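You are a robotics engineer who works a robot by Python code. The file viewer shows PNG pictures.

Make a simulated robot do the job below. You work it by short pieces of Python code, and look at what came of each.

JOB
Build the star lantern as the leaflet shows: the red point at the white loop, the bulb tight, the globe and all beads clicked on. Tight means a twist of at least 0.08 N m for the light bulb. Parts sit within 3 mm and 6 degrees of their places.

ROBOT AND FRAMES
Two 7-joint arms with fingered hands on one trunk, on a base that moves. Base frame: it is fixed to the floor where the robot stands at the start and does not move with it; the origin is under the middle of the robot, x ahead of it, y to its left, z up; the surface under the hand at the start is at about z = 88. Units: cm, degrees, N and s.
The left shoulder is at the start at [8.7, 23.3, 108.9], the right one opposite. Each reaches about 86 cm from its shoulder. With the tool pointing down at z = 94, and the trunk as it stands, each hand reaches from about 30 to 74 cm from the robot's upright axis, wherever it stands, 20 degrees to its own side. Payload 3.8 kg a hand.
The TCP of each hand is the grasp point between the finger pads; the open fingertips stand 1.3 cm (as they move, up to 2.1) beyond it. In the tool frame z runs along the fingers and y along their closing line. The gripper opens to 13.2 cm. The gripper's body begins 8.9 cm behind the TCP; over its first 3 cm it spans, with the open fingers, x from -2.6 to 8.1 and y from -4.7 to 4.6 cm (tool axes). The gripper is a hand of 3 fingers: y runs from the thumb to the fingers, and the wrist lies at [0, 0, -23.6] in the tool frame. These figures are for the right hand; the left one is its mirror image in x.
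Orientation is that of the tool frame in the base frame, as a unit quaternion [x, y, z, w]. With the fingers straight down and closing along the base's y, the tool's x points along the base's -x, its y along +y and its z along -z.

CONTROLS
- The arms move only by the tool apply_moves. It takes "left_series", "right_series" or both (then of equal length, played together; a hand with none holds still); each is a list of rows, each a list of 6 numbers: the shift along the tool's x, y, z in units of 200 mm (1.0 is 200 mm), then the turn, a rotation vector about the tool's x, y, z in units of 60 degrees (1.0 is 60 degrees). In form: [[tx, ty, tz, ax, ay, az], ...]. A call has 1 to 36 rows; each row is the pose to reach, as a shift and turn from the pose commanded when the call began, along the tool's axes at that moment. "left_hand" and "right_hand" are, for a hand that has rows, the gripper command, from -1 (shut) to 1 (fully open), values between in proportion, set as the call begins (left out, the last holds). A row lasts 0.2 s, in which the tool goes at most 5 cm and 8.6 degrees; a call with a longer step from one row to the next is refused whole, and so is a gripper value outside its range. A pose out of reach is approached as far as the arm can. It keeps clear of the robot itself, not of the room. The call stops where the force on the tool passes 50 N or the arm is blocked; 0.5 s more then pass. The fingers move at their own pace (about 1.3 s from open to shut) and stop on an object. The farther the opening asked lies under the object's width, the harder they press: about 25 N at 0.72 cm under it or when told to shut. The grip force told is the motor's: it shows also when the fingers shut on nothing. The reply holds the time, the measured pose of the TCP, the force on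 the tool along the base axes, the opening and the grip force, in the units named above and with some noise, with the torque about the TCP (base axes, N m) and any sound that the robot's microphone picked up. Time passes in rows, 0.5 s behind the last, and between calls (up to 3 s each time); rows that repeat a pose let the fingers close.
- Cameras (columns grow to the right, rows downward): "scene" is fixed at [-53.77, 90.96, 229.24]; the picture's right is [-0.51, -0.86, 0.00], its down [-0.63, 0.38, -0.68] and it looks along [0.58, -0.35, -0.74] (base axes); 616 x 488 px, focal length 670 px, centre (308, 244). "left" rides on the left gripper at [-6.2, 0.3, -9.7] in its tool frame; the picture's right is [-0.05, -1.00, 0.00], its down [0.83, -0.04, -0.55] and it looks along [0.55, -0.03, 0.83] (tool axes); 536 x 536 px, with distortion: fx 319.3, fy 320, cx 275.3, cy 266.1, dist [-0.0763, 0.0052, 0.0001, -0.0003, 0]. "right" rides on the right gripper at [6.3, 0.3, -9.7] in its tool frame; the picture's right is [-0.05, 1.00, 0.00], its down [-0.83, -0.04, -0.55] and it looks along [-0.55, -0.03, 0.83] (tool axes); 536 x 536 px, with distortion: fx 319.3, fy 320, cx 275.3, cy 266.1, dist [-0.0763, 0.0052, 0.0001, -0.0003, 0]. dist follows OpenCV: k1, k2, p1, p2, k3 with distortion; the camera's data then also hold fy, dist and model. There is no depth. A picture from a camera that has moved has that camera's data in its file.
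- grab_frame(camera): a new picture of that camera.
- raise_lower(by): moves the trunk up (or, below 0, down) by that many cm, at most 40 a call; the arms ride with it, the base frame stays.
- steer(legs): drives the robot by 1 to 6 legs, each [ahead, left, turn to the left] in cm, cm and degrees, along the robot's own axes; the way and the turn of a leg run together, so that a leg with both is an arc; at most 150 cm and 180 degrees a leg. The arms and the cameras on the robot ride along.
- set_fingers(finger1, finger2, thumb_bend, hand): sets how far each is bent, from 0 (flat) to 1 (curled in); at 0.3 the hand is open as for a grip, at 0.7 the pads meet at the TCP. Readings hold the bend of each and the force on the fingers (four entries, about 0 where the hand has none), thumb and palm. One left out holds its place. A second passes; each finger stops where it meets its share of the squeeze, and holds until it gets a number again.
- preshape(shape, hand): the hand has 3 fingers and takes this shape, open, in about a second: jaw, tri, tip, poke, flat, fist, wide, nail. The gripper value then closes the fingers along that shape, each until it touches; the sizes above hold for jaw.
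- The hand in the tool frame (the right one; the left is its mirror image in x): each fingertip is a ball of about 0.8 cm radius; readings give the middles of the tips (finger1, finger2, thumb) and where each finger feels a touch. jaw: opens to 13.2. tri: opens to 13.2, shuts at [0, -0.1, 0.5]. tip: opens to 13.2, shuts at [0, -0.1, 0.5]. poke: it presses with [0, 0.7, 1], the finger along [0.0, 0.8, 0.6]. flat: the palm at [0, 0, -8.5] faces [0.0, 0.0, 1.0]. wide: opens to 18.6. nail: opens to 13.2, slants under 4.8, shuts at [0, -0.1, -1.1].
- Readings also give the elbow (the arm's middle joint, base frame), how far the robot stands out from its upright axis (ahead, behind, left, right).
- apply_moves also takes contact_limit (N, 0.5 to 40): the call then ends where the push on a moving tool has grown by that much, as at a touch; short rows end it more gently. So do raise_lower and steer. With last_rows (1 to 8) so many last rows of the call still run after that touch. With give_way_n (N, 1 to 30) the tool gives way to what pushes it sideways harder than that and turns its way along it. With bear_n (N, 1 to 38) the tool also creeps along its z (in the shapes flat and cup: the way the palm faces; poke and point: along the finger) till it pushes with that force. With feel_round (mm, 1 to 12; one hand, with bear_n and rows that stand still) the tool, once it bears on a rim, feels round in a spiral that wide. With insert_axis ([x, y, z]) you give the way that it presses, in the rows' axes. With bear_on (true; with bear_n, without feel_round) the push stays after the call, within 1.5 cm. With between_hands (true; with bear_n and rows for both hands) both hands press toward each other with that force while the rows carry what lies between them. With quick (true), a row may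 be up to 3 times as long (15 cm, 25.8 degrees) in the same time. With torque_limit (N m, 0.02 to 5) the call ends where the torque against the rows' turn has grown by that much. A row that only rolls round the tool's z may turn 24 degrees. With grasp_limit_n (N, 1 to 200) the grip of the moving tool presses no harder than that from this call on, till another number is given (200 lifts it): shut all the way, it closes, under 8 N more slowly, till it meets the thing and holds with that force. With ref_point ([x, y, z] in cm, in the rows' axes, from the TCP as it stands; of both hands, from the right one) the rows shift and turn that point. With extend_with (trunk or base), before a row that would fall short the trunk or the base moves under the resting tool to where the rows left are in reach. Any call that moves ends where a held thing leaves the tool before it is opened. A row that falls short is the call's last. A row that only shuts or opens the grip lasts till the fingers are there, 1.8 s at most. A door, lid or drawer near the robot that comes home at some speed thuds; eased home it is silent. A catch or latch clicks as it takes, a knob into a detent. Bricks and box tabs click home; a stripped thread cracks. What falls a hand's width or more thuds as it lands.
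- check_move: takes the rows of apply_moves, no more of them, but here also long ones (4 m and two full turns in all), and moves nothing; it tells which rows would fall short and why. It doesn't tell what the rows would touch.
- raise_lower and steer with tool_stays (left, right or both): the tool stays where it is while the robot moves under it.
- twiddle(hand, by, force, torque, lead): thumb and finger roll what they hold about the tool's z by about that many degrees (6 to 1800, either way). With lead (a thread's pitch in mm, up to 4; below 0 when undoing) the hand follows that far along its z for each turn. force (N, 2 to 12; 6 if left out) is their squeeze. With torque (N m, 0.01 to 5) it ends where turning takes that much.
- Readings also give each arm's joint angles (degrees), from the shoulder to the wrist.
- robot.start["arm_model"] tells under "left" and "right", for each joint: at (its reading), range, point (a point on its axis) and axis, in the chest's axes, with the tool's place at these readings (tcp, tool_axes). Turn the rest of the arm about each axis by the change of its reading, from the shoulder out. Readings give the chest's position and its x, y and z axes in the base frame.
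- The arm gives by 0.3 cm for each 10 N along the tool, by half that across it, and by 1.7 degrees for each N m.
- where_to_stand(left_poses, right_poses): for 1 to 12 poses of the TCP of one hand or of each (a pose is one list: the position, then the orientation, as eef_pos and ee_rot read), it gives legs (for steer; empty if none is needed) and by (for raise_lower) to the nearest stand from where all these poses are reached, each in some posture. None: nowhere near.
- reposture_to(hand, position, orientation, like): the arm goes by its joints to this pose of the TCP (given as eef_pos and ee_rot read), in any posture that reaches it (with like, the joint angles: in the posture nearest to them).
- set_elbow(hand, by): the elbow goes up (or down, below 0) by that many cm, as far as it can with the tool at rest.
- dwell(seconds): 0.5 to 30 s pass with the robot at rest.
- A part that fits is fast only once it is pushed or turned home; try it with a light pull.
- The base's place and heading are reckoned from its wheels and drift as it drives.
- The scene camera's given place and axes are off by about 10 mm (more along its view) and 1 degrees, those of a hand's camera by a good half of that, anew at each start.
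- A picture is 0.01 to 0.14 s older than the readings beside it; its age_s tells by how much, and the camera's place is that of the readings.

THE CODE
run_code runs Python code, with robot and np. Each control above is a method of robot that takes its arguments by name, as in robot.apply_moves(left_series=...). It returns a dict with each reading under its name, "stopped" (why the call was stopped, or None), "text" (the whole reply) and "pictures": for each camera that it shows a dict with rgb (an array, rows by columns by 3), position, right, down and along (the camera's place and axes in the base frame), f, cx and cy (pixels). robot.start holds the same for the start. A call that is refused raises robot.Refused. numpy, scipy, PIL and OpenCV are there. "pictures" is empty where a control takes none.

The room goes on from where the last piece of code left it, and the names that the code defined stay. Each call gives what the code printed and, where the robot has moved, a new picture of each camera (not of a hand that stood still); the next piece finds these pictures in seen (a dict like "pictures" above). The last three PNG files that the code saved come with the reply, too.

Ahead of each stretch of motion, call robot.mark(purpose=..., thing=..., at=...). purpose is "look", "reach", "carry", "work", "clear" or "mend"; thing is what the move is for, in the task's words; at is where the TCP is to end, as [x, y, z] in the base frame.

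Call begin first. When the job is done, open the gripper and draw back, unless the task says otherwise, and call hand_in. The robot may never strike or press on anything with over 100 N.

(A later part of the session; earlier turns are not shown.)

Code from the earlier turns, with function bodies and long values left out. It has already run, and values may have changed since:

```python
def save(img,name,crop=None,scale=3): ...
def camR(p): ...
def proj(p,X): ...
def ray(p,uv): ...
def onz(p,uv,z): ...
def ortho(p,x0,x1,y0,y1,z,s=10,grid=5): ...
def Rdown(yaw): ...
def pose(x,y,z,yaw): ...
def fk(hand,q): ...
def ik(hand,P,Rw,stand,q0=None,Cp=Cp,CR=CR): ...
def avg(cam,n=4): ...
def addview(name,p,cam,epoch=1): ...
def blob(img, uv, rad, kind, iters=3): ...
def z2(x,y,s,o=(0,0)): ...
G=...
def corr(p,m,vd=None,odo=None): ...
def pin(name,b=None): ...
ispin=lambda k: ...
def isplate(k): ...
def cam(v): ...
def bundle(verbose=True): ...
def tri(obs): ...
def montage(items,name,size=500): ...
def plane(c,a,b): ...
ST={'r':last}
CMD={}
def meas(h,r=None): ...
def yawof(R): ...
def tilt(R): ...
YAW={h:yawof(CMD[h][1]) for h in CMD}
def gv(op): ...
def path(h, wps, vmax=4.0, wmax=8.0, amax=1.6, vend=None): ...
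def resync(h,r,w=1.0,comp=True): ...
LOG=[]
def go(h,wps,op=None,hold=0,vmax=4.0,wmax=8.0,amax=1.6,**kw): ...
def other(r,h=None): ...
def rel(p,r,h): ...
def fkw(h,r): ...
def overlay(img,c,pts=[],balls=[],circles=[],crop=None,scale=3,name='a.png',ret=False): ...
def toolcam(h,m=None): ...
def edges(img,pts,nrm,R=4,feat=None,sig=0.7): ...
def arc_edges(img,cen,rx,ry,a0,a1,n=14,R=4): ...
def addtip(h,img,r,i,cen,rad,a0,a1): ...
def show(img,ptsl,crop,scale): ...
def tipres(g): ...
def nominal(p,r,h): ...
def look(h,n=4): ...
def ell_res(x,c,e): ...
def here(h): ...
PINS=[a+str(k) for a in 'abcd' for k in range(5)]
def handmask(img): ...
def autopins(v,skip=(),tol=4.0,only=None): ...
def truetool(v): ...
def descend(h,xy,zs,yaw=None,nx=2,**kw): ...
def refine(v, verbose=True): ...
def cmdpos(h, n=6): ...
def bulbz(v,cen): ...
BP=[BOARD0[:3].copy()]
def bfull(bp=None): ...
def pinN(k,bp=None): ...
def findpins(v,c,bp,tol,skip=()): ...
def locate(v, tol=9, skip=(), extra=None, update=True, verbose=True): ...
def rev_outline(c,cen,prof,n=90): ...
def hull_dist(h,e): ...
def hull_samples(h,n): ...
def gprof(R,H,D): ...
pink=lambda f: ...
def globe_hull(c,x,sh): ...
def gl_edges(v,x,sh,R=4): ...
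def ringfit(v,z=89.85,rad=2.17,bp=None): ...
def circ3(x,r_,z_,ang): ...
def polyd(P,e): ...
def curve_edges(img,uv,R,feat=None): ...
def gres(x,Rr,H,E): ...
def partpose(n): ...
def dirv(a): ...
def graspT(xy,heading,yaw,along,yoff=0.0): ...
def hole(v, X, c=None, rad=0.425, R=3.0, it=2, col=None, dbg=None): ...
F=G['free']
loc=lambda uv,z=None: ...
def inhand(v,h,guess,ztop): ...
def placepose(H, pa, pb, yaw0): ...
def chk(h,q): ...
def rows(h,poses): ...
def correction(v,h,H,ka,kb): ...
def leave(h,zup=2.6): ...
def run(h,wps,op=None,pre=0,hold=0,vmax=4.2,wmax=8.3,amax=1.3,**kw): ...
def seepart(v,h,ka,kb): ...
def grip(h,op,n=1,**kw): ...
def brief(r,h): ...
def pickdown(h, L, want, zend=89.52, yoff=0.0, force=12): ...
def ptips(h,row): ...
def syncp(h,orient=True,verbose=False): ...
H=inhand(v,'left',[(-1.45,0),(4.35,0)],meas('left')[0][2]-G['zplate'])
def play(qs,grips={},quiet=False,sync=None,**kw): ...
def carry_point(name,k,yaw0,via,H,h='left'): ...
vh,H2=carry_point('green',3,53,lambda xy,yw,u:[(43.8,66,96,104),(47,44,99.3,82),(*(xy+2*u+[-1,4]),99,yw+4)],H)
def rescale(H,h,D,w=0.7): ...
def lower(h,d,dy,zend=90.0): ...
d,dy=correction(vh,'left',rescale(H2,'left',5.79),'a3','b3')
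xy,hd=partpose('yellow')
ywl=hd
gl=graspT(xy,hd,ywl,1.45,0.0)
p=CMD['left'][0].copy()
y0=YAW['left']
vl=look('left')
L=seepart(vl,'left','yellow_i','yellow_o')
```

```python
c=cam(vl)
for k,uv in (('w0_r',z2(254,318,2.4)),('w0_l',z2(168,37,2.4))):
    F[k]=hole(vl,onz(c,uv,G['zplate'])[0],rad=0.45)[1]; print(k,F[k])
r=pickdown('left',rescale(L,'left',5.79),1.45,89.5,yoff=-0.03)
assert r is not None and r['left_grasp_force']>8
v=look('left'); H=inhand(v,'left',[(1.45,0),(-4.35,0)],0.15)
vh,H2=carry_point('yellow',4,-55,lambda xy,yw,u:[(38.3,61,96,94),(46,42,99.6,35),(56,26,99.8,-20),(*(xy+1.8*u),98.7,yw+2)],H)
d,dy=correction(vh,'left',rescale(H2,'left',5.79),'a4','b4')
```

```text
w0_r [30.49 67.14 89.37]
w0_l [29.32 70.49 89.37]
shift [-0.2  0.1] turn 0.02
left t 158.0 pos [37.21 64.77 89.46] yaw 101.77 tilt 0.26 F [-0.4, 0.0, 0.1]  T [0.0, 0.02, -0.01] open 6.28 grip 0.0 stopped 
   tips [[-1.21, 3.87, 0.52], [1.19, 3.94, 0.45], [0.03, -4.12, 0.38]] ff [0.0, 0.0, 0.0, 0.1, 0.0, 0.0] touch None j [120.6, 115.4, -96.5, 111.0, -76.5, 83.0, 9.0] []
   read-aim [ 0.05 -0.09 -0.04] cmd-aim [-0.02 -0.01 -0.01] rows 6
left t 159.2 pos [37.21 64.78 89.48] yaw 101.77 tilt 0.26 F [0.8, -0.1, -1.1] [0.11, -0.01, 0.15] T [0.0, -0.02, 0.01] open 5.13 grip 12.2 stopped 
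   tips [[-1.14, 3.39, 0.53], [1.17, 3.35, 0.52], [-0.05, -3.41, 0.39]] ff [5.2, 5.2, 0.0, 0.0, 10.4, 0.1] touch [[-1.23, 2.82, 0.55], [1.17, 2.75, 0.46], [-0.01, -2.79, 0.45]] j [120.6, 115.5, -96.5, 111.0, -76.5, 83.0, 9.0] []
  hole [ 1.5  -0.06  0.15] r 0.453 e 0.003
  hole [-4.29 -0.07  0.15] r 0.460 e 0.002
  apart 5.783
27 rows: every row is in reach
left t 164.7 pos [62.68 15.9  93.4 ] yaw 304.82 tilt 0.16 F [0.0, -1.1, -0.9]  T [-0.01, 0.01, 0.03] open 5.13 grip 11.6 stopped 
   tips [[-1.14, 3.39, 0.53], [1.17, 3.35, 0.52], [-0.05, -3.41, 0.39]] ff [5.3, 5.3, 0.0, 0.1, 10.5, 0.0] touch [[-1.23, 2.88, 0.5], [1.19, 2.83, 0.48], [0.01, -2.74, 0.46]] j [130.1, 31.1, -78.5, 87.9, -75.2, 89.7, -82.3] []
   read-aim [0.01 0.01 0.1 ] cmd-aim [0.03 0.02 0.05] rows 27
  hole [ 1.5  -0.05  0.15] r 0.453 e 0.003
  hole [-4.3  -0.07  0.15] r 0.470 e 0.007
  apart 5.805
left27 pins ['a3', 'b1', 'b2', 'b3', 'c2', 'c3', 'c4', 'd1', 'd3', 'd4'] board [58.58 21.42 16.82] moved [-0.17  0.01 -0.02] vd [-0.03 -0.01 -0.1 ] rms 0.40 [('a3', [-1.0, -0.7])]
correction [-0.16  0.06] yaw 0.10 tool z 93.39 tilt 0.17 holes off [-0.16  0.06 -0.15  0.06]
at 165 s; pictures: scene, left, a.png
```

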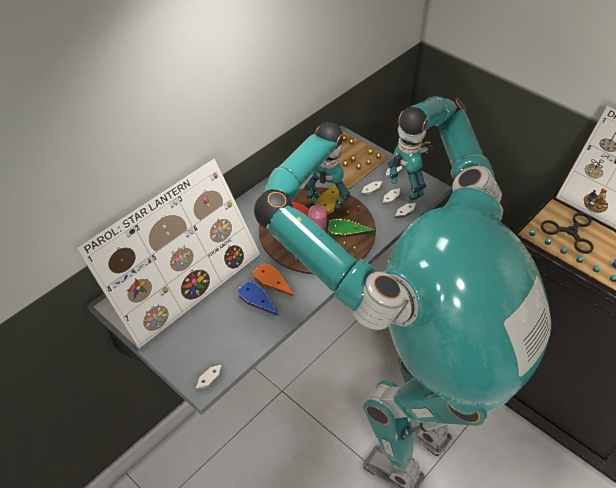

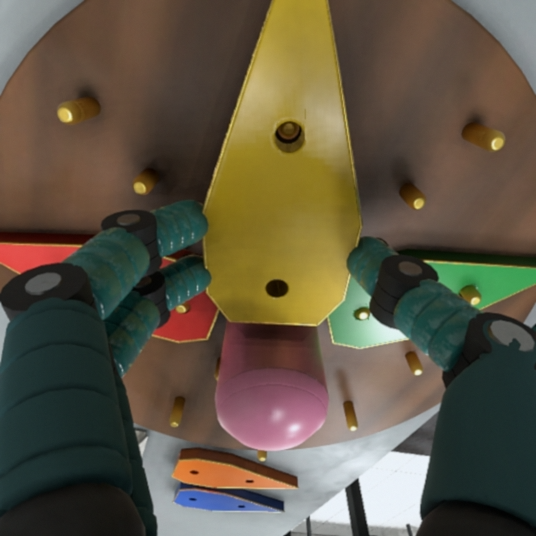

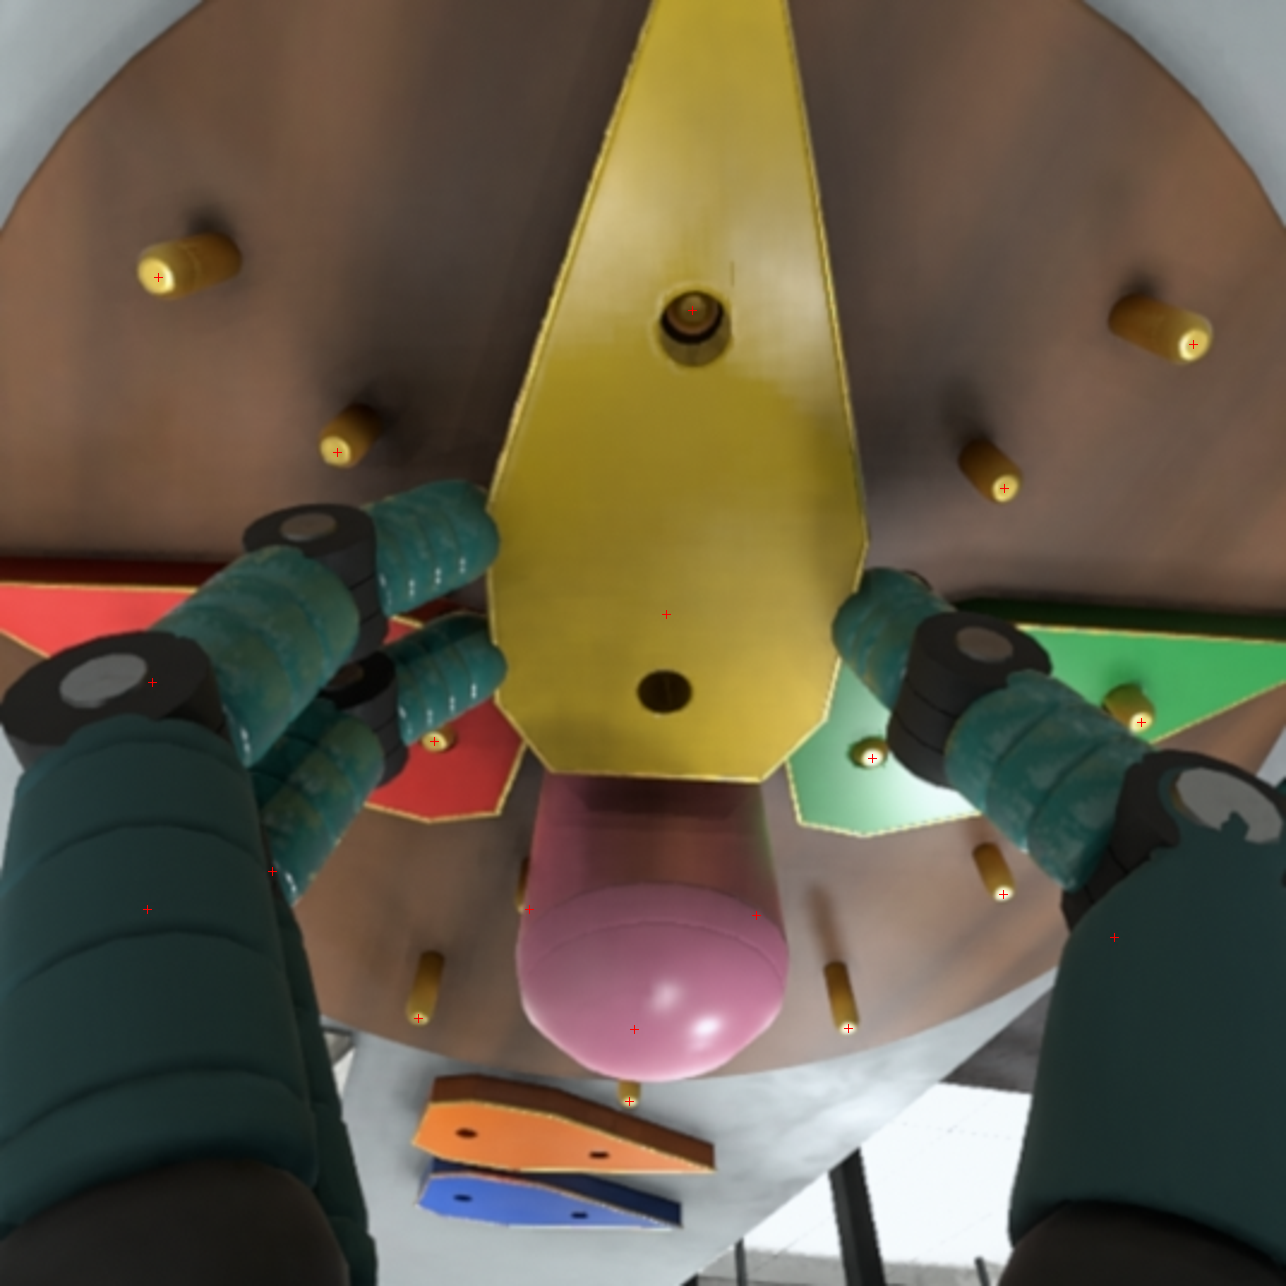

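```python
vp=lower('left',d,dy)
```

```text
left t 167.8 pos [62.56 15.89 90.52] yaw 304.82 tilt 0.23 F [0.3, 0.0, 0.4]  T [0.04, 0.0, 0.03] open 5.13 grip 11.4 stopped stopped in row 12 (left hand): the force on the tool changed by as much as 
   tips [[-1.19, 3.24, 0.51], [1.25, 3.28, 0.44], [-0.05, -3.41, 0.39]] ff [6.1, 5.8, 0.0, 0.0, 11.7, 0.1] touch [[-1.22, 2.77, 0.52], [1.14, 2.83, 0.52], [0.02, -2.79, 0.41]] j [127.5, 30.8, -79.9, 89.4, -77.8, 87.3, -81.4] []
   read-aim [ 0.02 -0.08  0.4 ] cmd-aim [ 0.01 -0.    0.26] rows 12
at 168 s; pictures: scene, left, a.png
```

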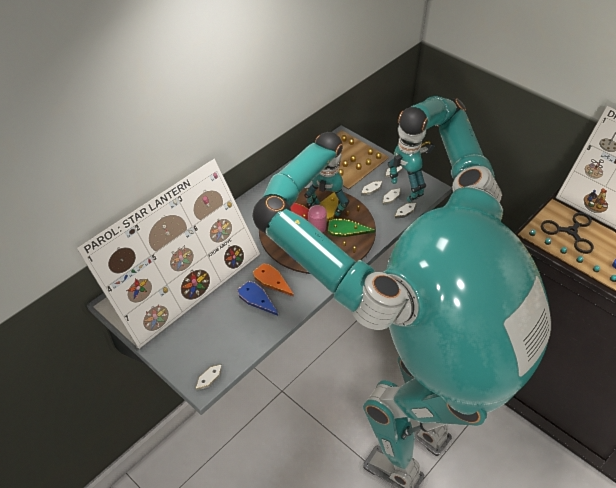

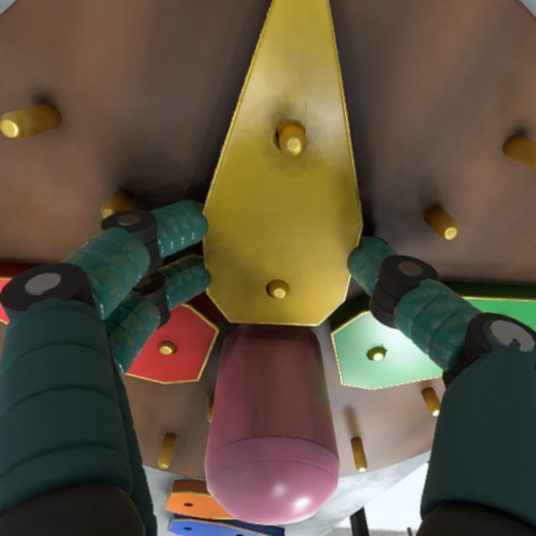

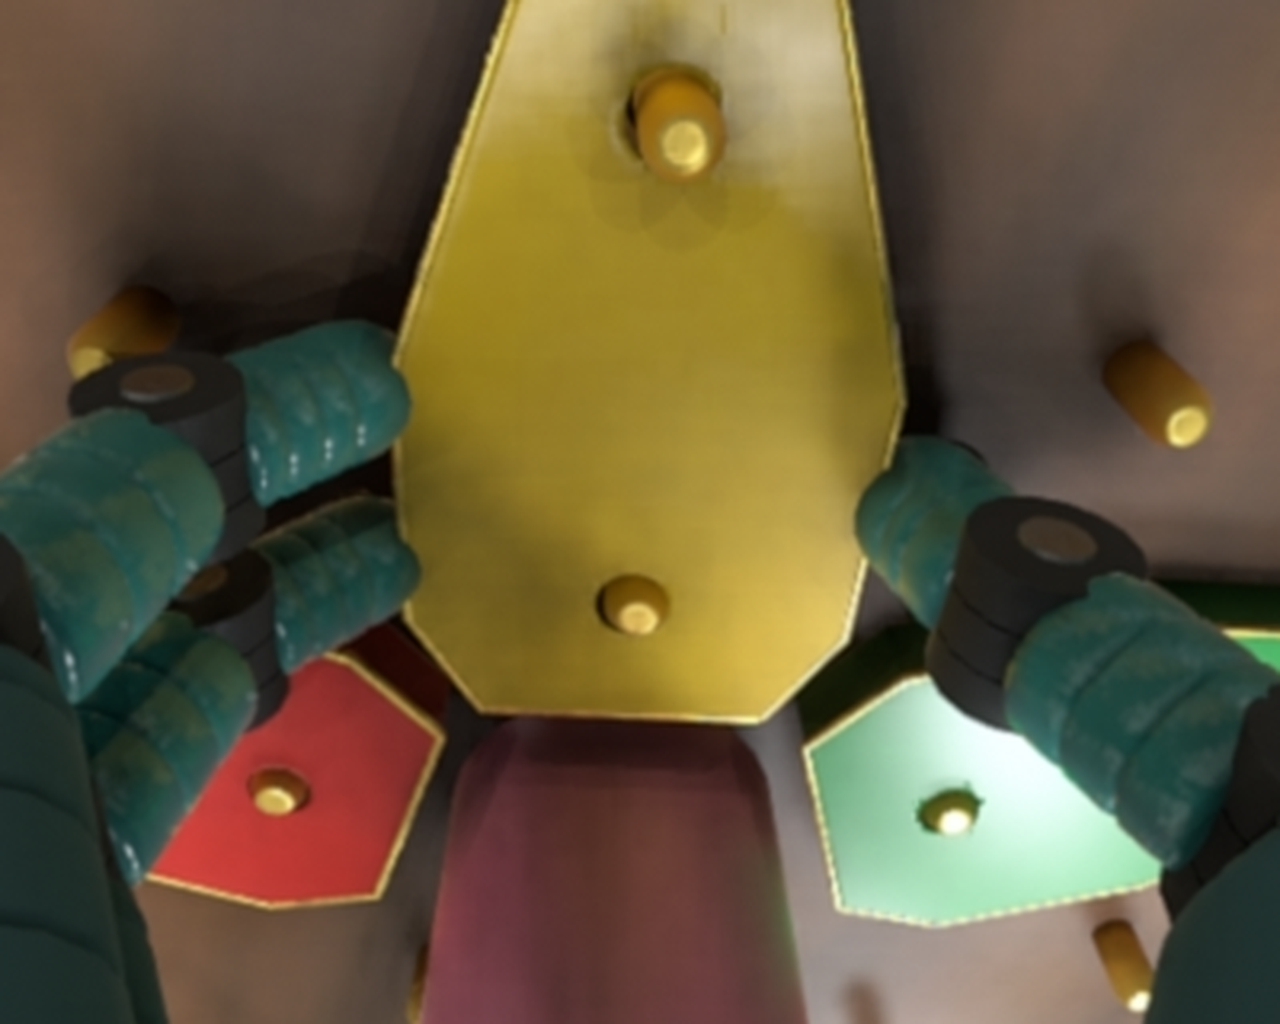

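```python
F['blue_i']=F['blue_i']+[0.03,-0.13,0]; F['blue_o']=F['blue_o']+[0.02,-0.08,0]
xy,hd=partpose('blue'); ywl=hd+180
gl=graspT(xy,hd,ywl,1.85,-0.35)
p=CMD['left'][0].copy(); y0=YAW['left']; print(y0,ywl,gl)
robot.mark(purpose="reach",thing="blue point",at=[float(gl[0]),float(gl[1]),89.5])
r=run('left',[(p[0]+.1,p[1]-.15,93.5,y0),(p[0],p[1]+.5,98.7,y0+3),(55,30,99.6,-20),(47.8,44.5,97,12),(gl[0],gl[1]-.6,93.8,ywl),(*gl,91.2,ywl)],op=6.3,pre=2)
vl=look('left')
L=seepart(vl,'left','blue_i','blue_o'); L2=seepart(vl,'left','orange_i','orange_o')
save(vl['p']['rgb'],'a.png',(120,100,536,420),3.4)
```

```text
-54.90629457107593 16.564202637153215 [46.61 48.65]
18 rows: every row is in reach
left t 171.9 pos [46.56 48.68 91.29] yaw 16.44 tilt 0.36 F [0.5, -0.6, 0.6]  T [0.0, 0.02, 0.01] open 6.17 grip 0.0 stopped 
   tips [[-1.2, 3.91, 0.46], [1.17, 3.95, 0.48], [0.03, -4.03, 0.42]] ff [0.0, 0.0, 0.0, 0.0, 0.1, 0.1] touch None j [118.5, 94.1, -82.1, 122.0, -74.8, 85.8, -42.1] []
   read-aim [-0.05  0.03  0.09] cmd-aim [-0.05 -0.03 -0.01] rows 18
   blue_i [ 0.05 -0.    0.  ] r 0.460 e 0.002
   blue_o [0.04 0.03 0.  ] r 0.442 e 0.002
   in tool [-1.96 -0.38  1.89  3.83 -0.37  1.91] apart 5.796
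   orange_i [ 0.03 -0.01  0.  ] r 0.453 e 0.003
   orange_o [-0.07  0.64  0.  ] r 0.591 e 0.047
   in tool [-3.42 -7.45  1.93  2.28 -6.88  1.94] apart 5.724
at 172 s; pictures: scene, left, a.png
```

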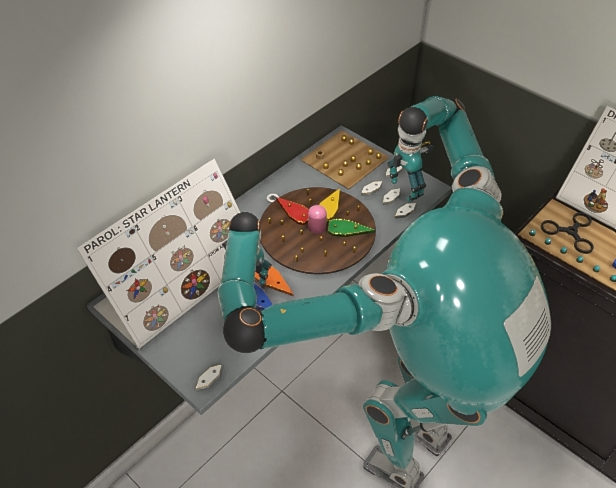

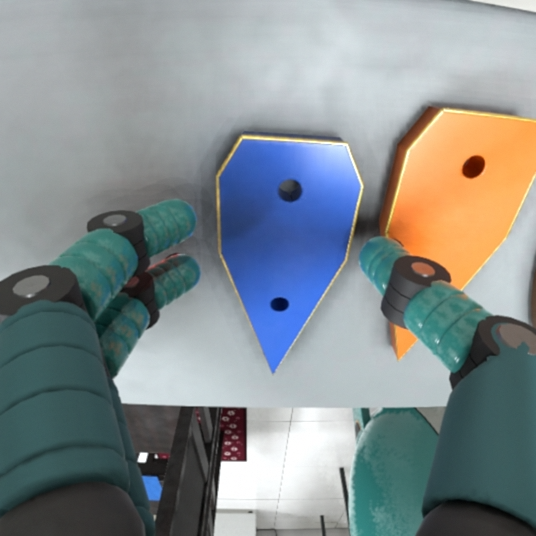

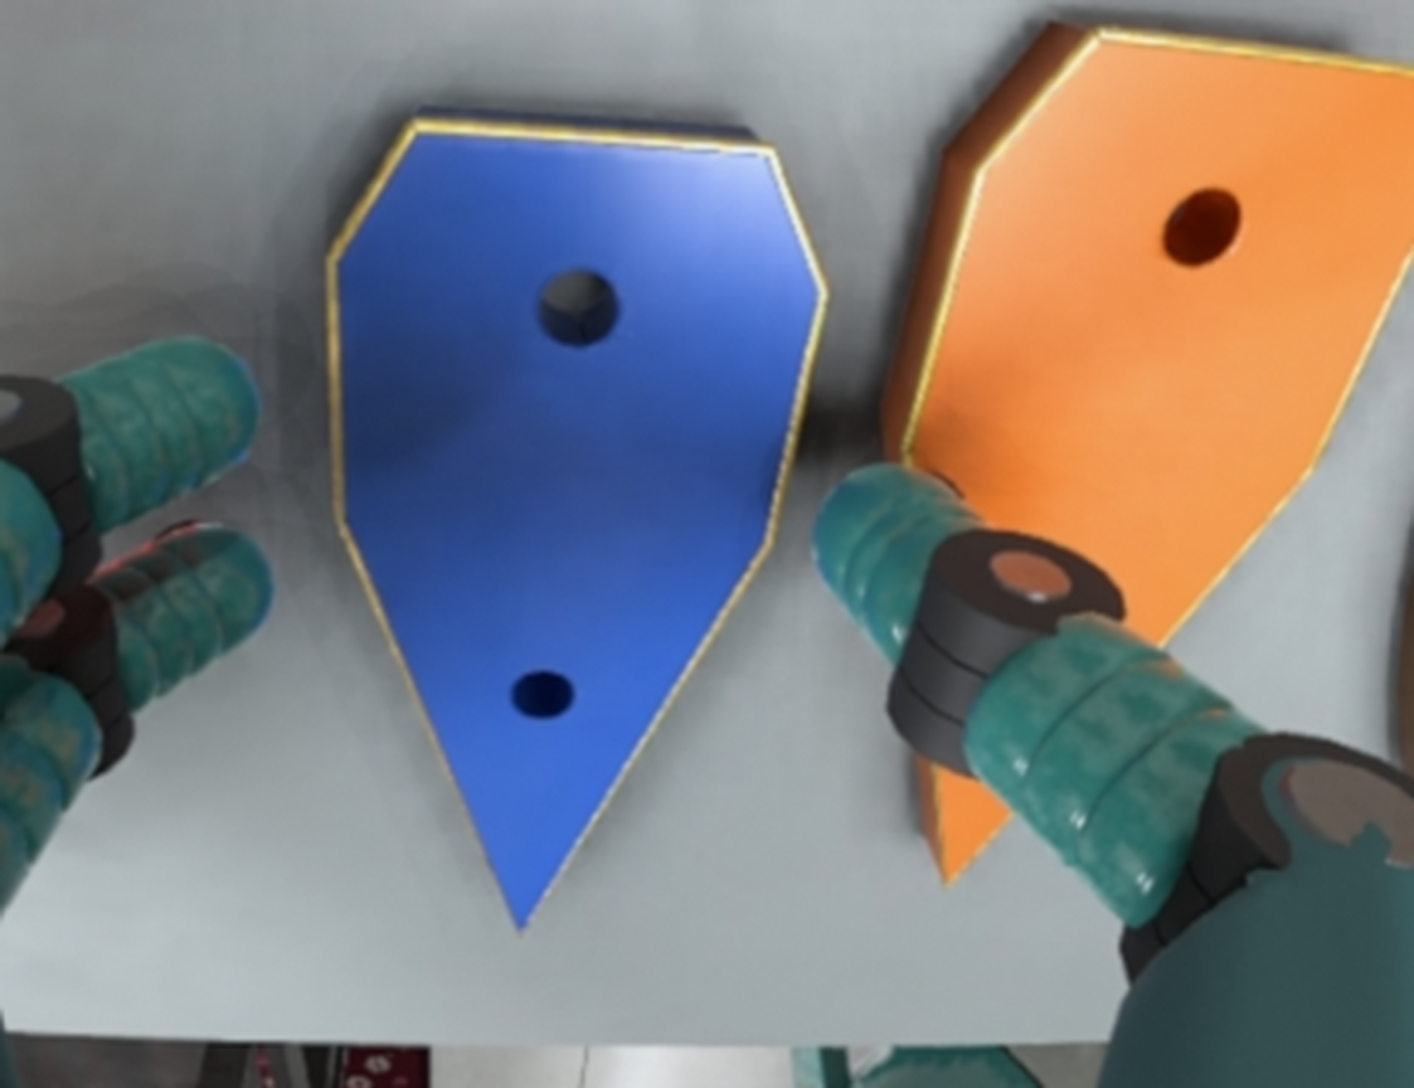

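```python
z0=CMD['left'][0][2]
r=descend('left',CMD['left'][0][:2]+CMD['left'][1].apply([0,0.02,0])[:2],[90.9,90.55,90.25,90.0,89.8,89.63,89.5],contact_limit=3.5)
if meas('left')[0][2]<89.7:
    r=grip('left',0,grasp_limit_n=12)
    v=look('left'); H=inhand(v,'left',[(-1.95,0),(3.85,0)],0.13)
else: v=look('left')
save(v['p']['rgb'],'a.png',(120,100,536,420),3.4)
```

```text
left t 173.7 pos [46.53 48.6  89.58] yaw 16.44 tilt 0.36 F [0.0, -0.5, 0.7]  T [-0.02, 0.03, -0.01] open 6.17 grip 0.0 stopped 
   tips [[-1.2, 3.91, 0.46], [1.17, 3.95, 0.48], [0.03, -4.03, 0.42]] ff [0.0, 0.0, 0.0, 0.0, 0.1, 0.0] touch None j [116.5, 93.6, -83.8, 122.7, -76.9, 83.0, -41.7] []
   read-aim [-0.03 -0.04  0.08] cmd-aim [ 0.01 -0.01  0.02] rows 7
left t 174.9 pos [46.53 48.59 89.58] yaw 16.44 tilt 0.36 F [-0.8, -0.3, -0.8] [0.03, 0.04, -0.02] T [0.0, 0.01, 0.01] open 5.18 grip 12.1 stopped 
   tips [[-1.2, 3.47, 0.51], [1.19, 3.38, 0.48], [-0.05, -3.45, 0.46]] ff [5.0, 5.0, 0.0, 0.0, 10.1, 0.1] touch [[-1.2, 2.79, 0.44], [1.12, 2.85, 0.53], [-0.04, -2.8, 0.4]] j [116.5, 93.6, -83.7, 122.7, -76.9, 83.0, -41.7] []
  hole [-1.97 -0.03  0.13] r 0.458 e 0.004
  hole [ 3.76 -0.09  0.13] r 0.439 e 0.005
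  apart 5.727
at 175 s; pictures: scene, left, a.png
```

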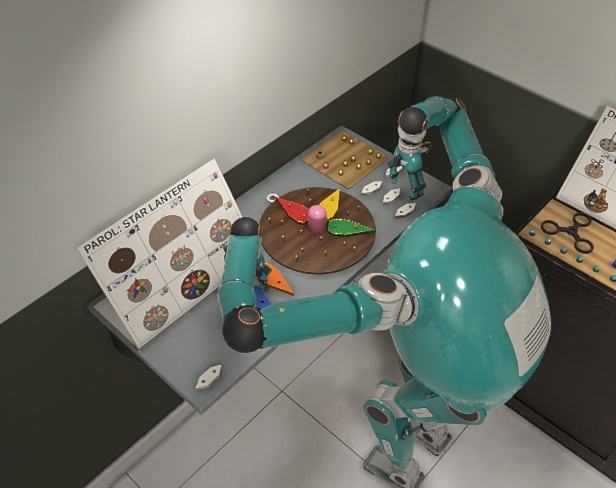

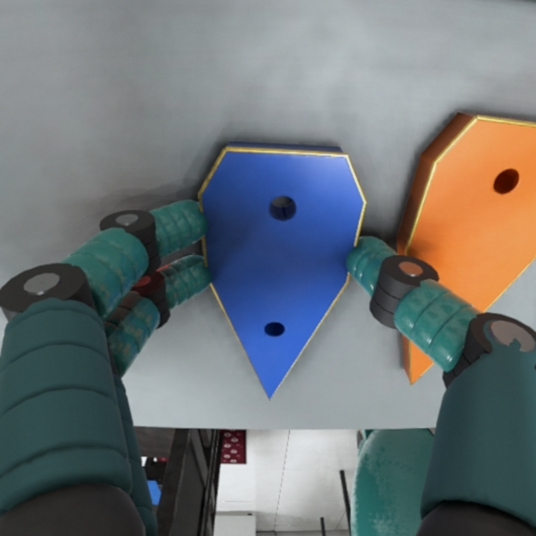

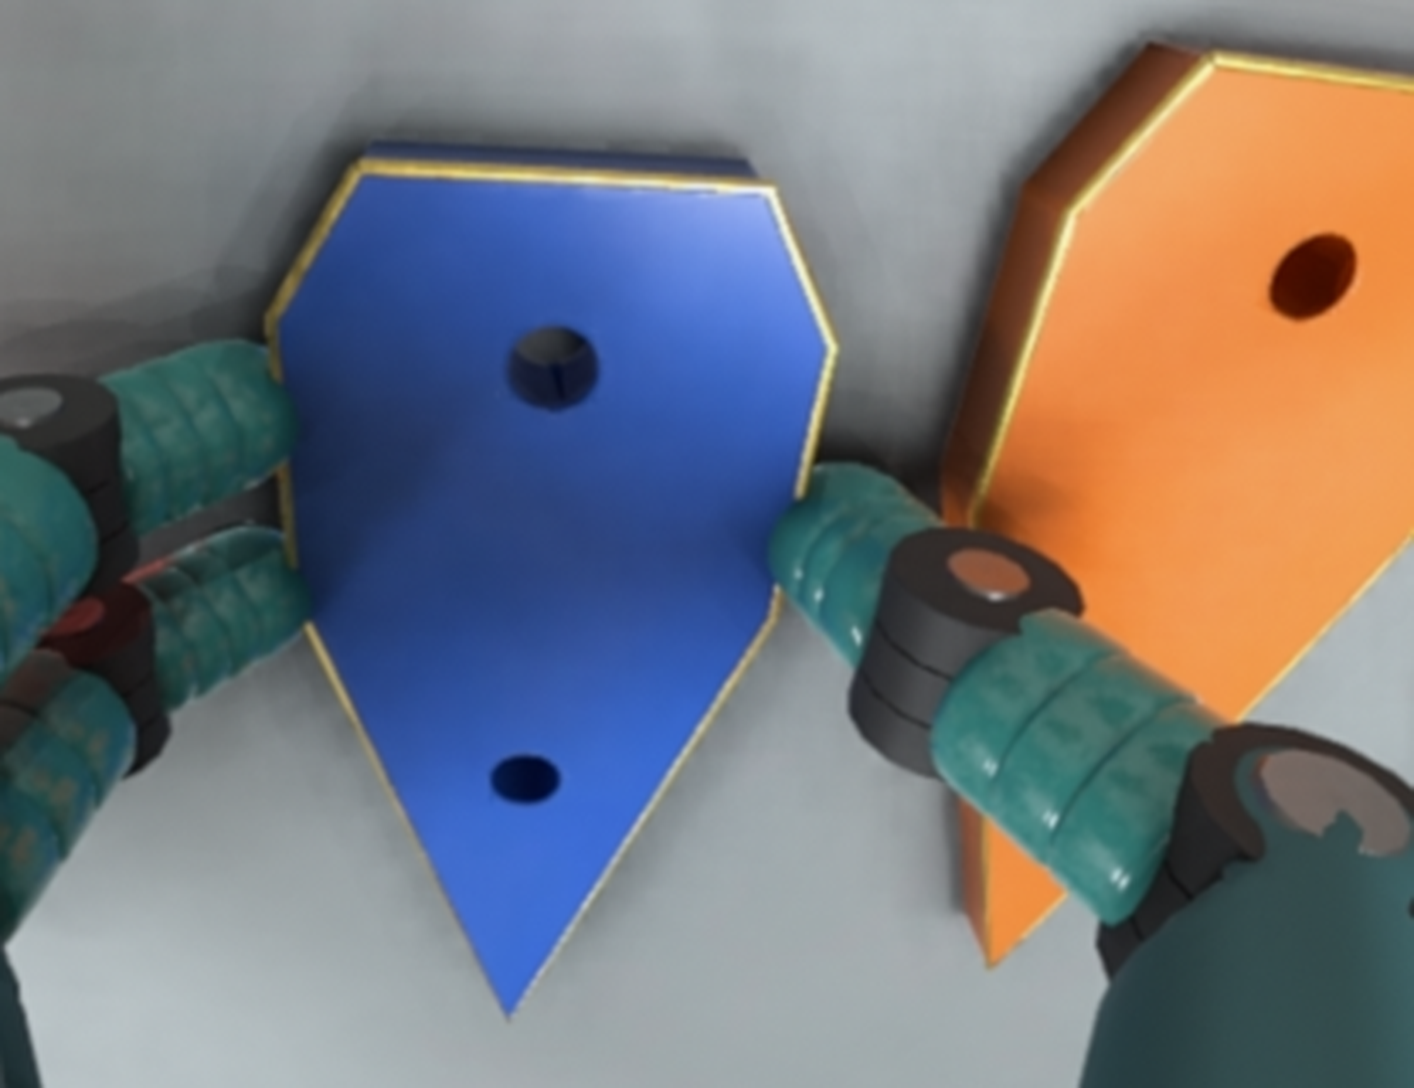

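```python
uv,X,rad,e=hole(v,F['orange_i'],rad=0.45); dO=X-F['orange_i']; print('orange moved',dO,rad,e); F['orange_i']=X; F['orange_o']=F['orange_o']+dO
H=rescale(H,'left',5.79)
def carry_point(name,k,yaw0,via,H,h='left',zl=96.0):
    xy,yw=placepose(H,pinN('a%d'%k),pinN('b%d'%k),yaw0); u=dirv(BP[0][2]+72*k)
    p=CMD[h][0].copy(); y0=YAW[h]
    wps=[(p[0],p[1],91.8,y0)]+via(xy,yw,u)+[(*(xy+0.9*u),zl,yw),(*(xy+0.05*u),93.3,yw)]
    robot.mark(purpose="carry",thing=name+" point",at=[float(xy[0]),float(xy[1]),90.4])
    r=run(h,wps,hold=1)
    v=look(h); H2=inhand(v,h,H[:,:2],H[0,2]); locate(v,skip=['a%d'%k,'b%d'%k])
    overlay(v['p']['rgb'],cam(v),pts=[pinN(k_) for k_ in PINS],scale=2.2)
    return v,H2
BP[0][:2]=[58.68,21.42]
vh,H2=carry_point('blue',2,-19,lambda xy,yw,u:[(46.8,45,94.8,11),(49,30,95.4,-13)],H,zl=94.6)
d,dy=correction(vh,'left',rescale(H2,'left',5.79),'a2','b2')
```

```text
orange moved [ 0.09 -0.33  0.  ] 0.4520915140264666 0.00222629141499725
13 rows: every row is in reach
left t 177.6 pos [51.93 23.9  93.33] yaw 339.96 tilt 0.11 F [-0.2, -0.3, -0.2]  T [0.02, 0.01, -0.02] open 5.18 grip 12.0 stopped 
   tips [[-1.2, 3.47, 0.51], [1.19, 3.38, 0.48], [-0.05, -3.45, 0.46]] ff [5.1, 5.4, 0.0, 0.1, 10.6, 0.1] touch [[-1.21, 2.83, 0.49], [1.12, 2.79, 0.48], [-0.04, -2.79, 0.37]] j [129.5, 53.2, -79.0, 119.1, -72.1, 85.3, -38.4] []
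   read-aim [0.04 0.06 0.03] cmd-aim [-0.02  0.03  0.02] rows 13
  hole [-1.94 -0.05  0.21] r 0.458 e 0.005
  hole [ 3.81 -0.1   0.21] r 0.484 e 0.011
  apart 5.754
left31 pins ['a1', 'a3', 'c2'] board [58.62 21.34 16.63] moved [-0.06 -0.08 -0.19] vd [ 0.03  0.01 -0.01] rms 0.55 [('c2', [1.0, -0.4])]
correction [ 0.   -0.13] yaw 0.15 tool z 93.35 tilt 0.02 holes off [ 0.01 -0.13 -0.   -0.14]
at 178 s; pictures: scene, left, a.png
```

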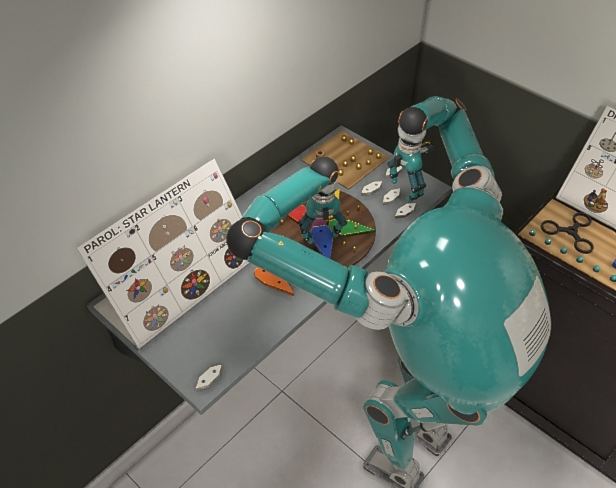

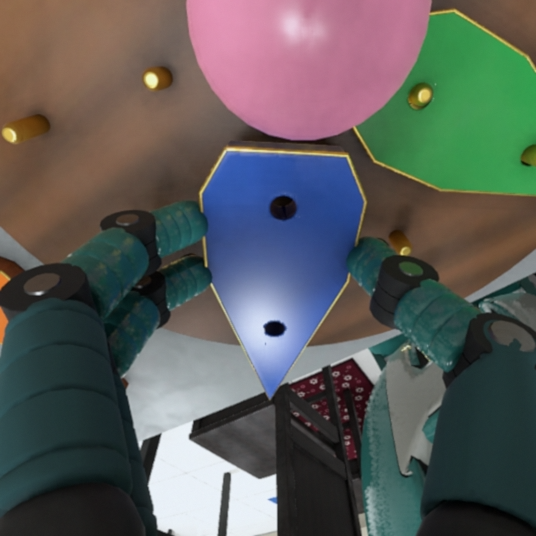

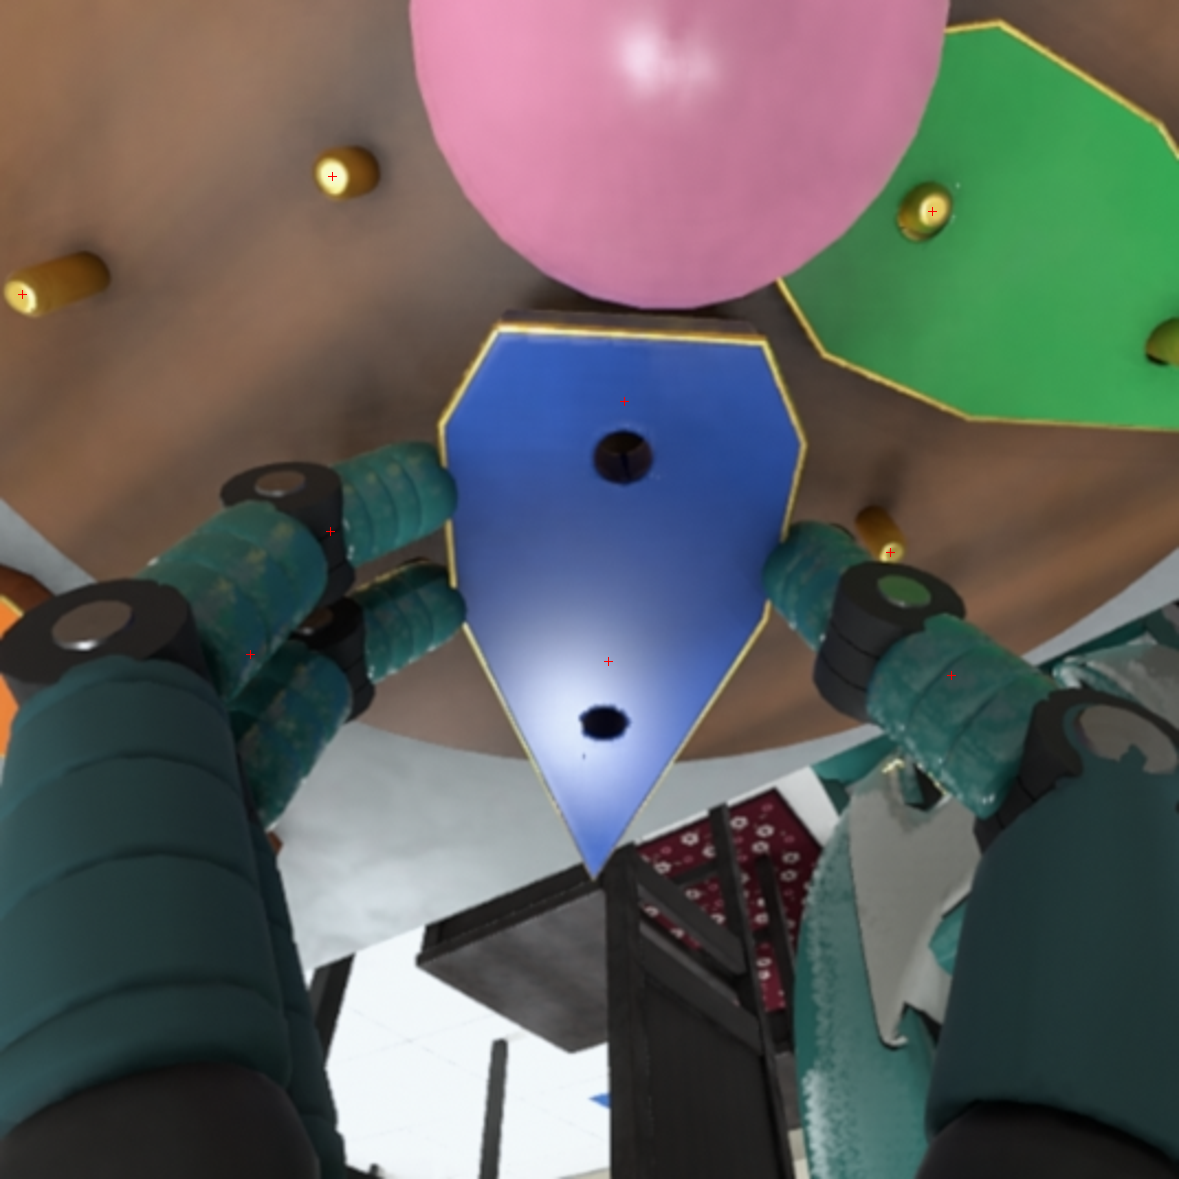

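```python
locate(vh,skip=['a2','b2','c2'],extra={'b1':np.array(z2(21.5,297.5,2.2))})
d,dy=correction(vh,'left',(rescale(H2,'left',5.79)+H)/2,'a2','b2')
vp=lower('left',d,dy)
```

```text
left31 pins ['a1', 'a3', 'b1'] board [58.63 21.34 16.85] moved [ 0.01 -0.    0.21] vd [ 0.01 -0.04  0.  ] rms 0.22 []
correction [-0.01 -0.16] yaw 0.27 tool z 93.33 tilt 0.06 holes off [ 0.01 -0.16 -0.02 -0.18]
left t 180.5 pos [51.89 23.64 90.53] yaw 340.55 tilt 0.26 F [0.0, 0.5, 0.7]  T [-0.02, -0.02, -0.03] open 5.18 grip 11.9 stopped stopped in row 12 (left hand): the force on the tool changed by as much as 
   tips [[-1.2, 3.47, 0.51], [1.13, 3.29, 0.49], [-0.05, -3.45, 0.46]] ff [5.5, 5.9, 0.1, 0.1, 10.9, 0.0] touch [[-1.17, 2.85, 0.54], [1.13, 2.83, 0.42], [-0.04, -2.83, 0.32]] j [126.8, 52.1, -80.7, 120.4, -76.0, 83.2, -36.5] []
   read-aim [ 0.02 -0.06  0.41] cmd-aim [-0.01  0.01  0.43] rows 12
at 180 s; pictures: scene, left, a.png
```

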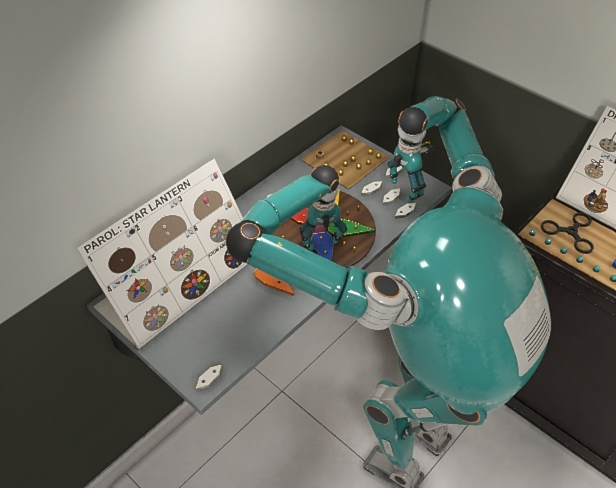

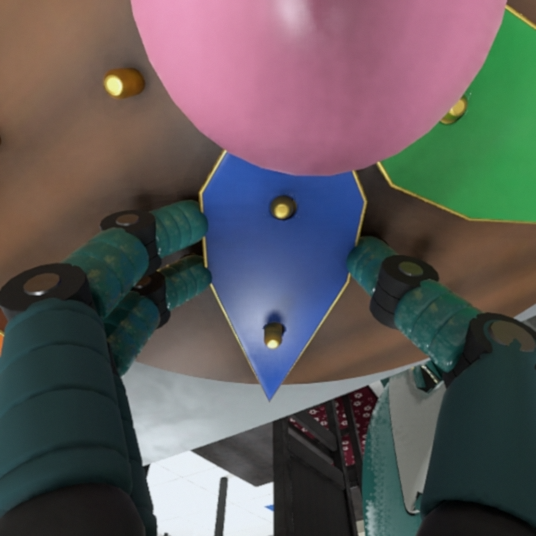

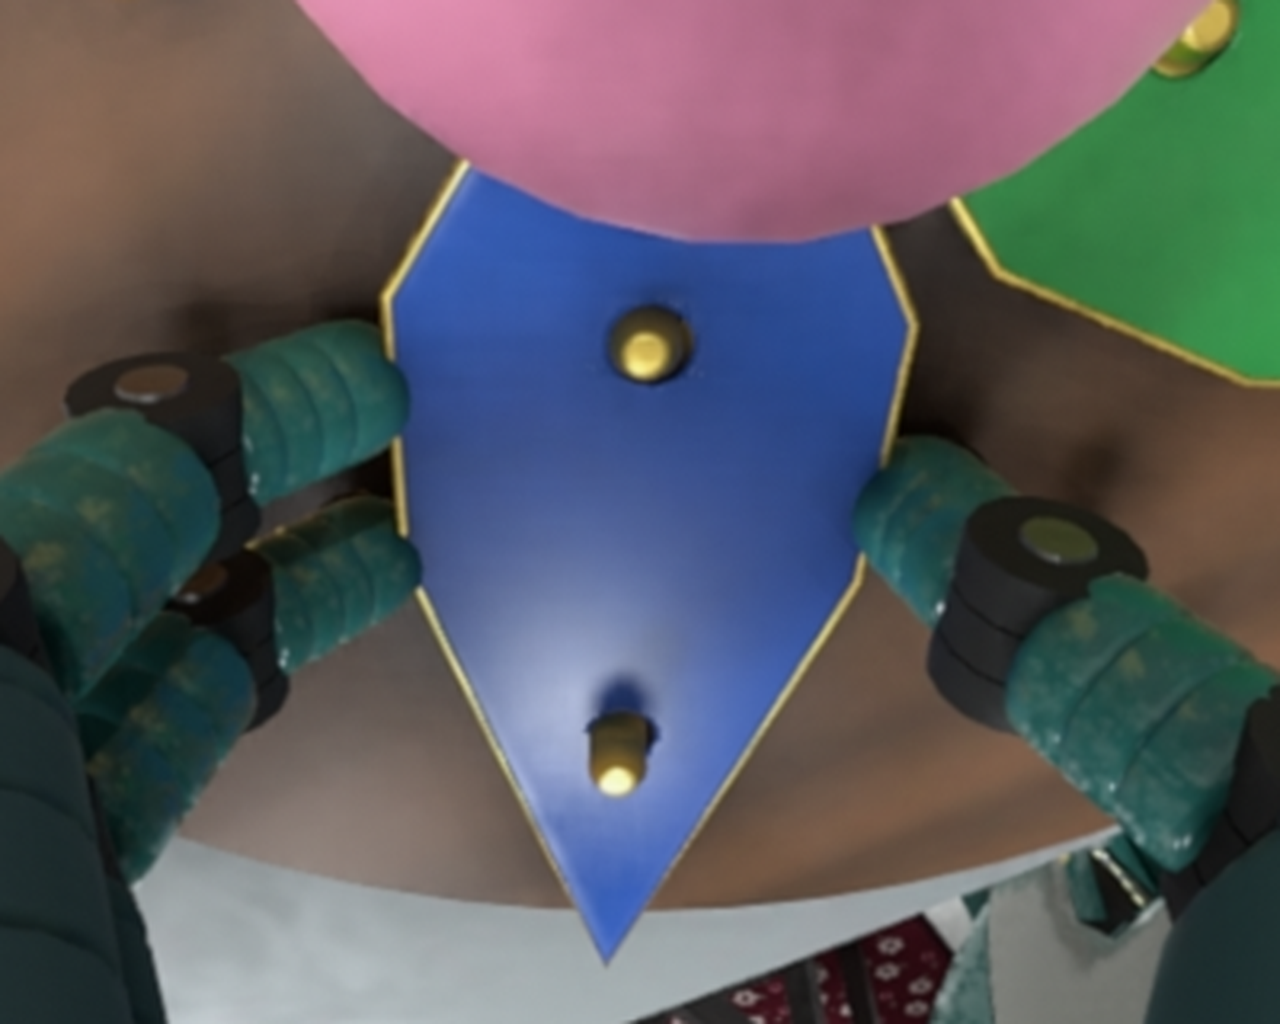

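```python
xy,hd=partpose('orange'); ywl=hd+180
gl=graspT(xy,hd,ywl,1.5,-0.25)
p=CMD['left'][0].copy(); y0=YAW['left']; print(y0,ywl,gl)
robot.mark(purpose="reach",thing="orange point",at=[float(gl[0]),float(gl[1]),89.5])
r=run('left',[(p[0]-.05,p[1]+.03,92.8,y0),(p[0]-.8,p[1]+3.5,94.8,y0+8),(gl[0],gl[1]-2.5,93.8,ywl-3),(*gl,91.2,ywl)],op=6.3,pre=2)
vl=look('left')
L=seepart(vl,'left','orange_i','orange_o')
t,R=truetool(vl); print('board edge in tool',R.inv().apply(np.r_[BP[0][:2],89.05]-t), np.linalg.norm(R.inv().apply(np.r_[BP[0][:2],89.05]-t)[:2]-[0,-4.03])-17)
save(vl['p']['rgb'],'a.png',(120,100,536,420),3.0)
```

```text
-19.51088804319636 17.052420509742518 [50.48 41.94]
12 rows: every row is in reach
left t 184.0 pos [50.44 41.87 91.03] yaw 16.80 tilt 0.16 F [0.2, 0.0, -0.3]  T [-0.01, -0.01, 0.0] open 6.17 grip 0.1 stopped 
   tips [[-1.21, 3.9, 0.47], [1.16, 3.91, 0.51], [-0.09, -3.97, 0.44]] ff [0.1, 0.0, 0.0, 0.0, 0.0, 0.0] touch None j [122.0, 80.8, -83.4, 120.4, -75.1, 84.8, -29.8] []
   read-aim [-0.04 -0.07 -0.17] cmd-aim [ 0.   -0.05  0.01] rows 12
   orange_i [0.01 0.06 0.  ] r 0.454 e 0.002
   orange_o [0.04 0.14 0.  ] r 0.440 e 0.002
   in tool [-1.57 -0.14  1.71  4.17 -0.1   1.72] apart 5.736
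board edge in tool [ -1.88 -22.03   2.08] 1.0927781967486325
at 184 s; pictures: scene, left, a.png
```

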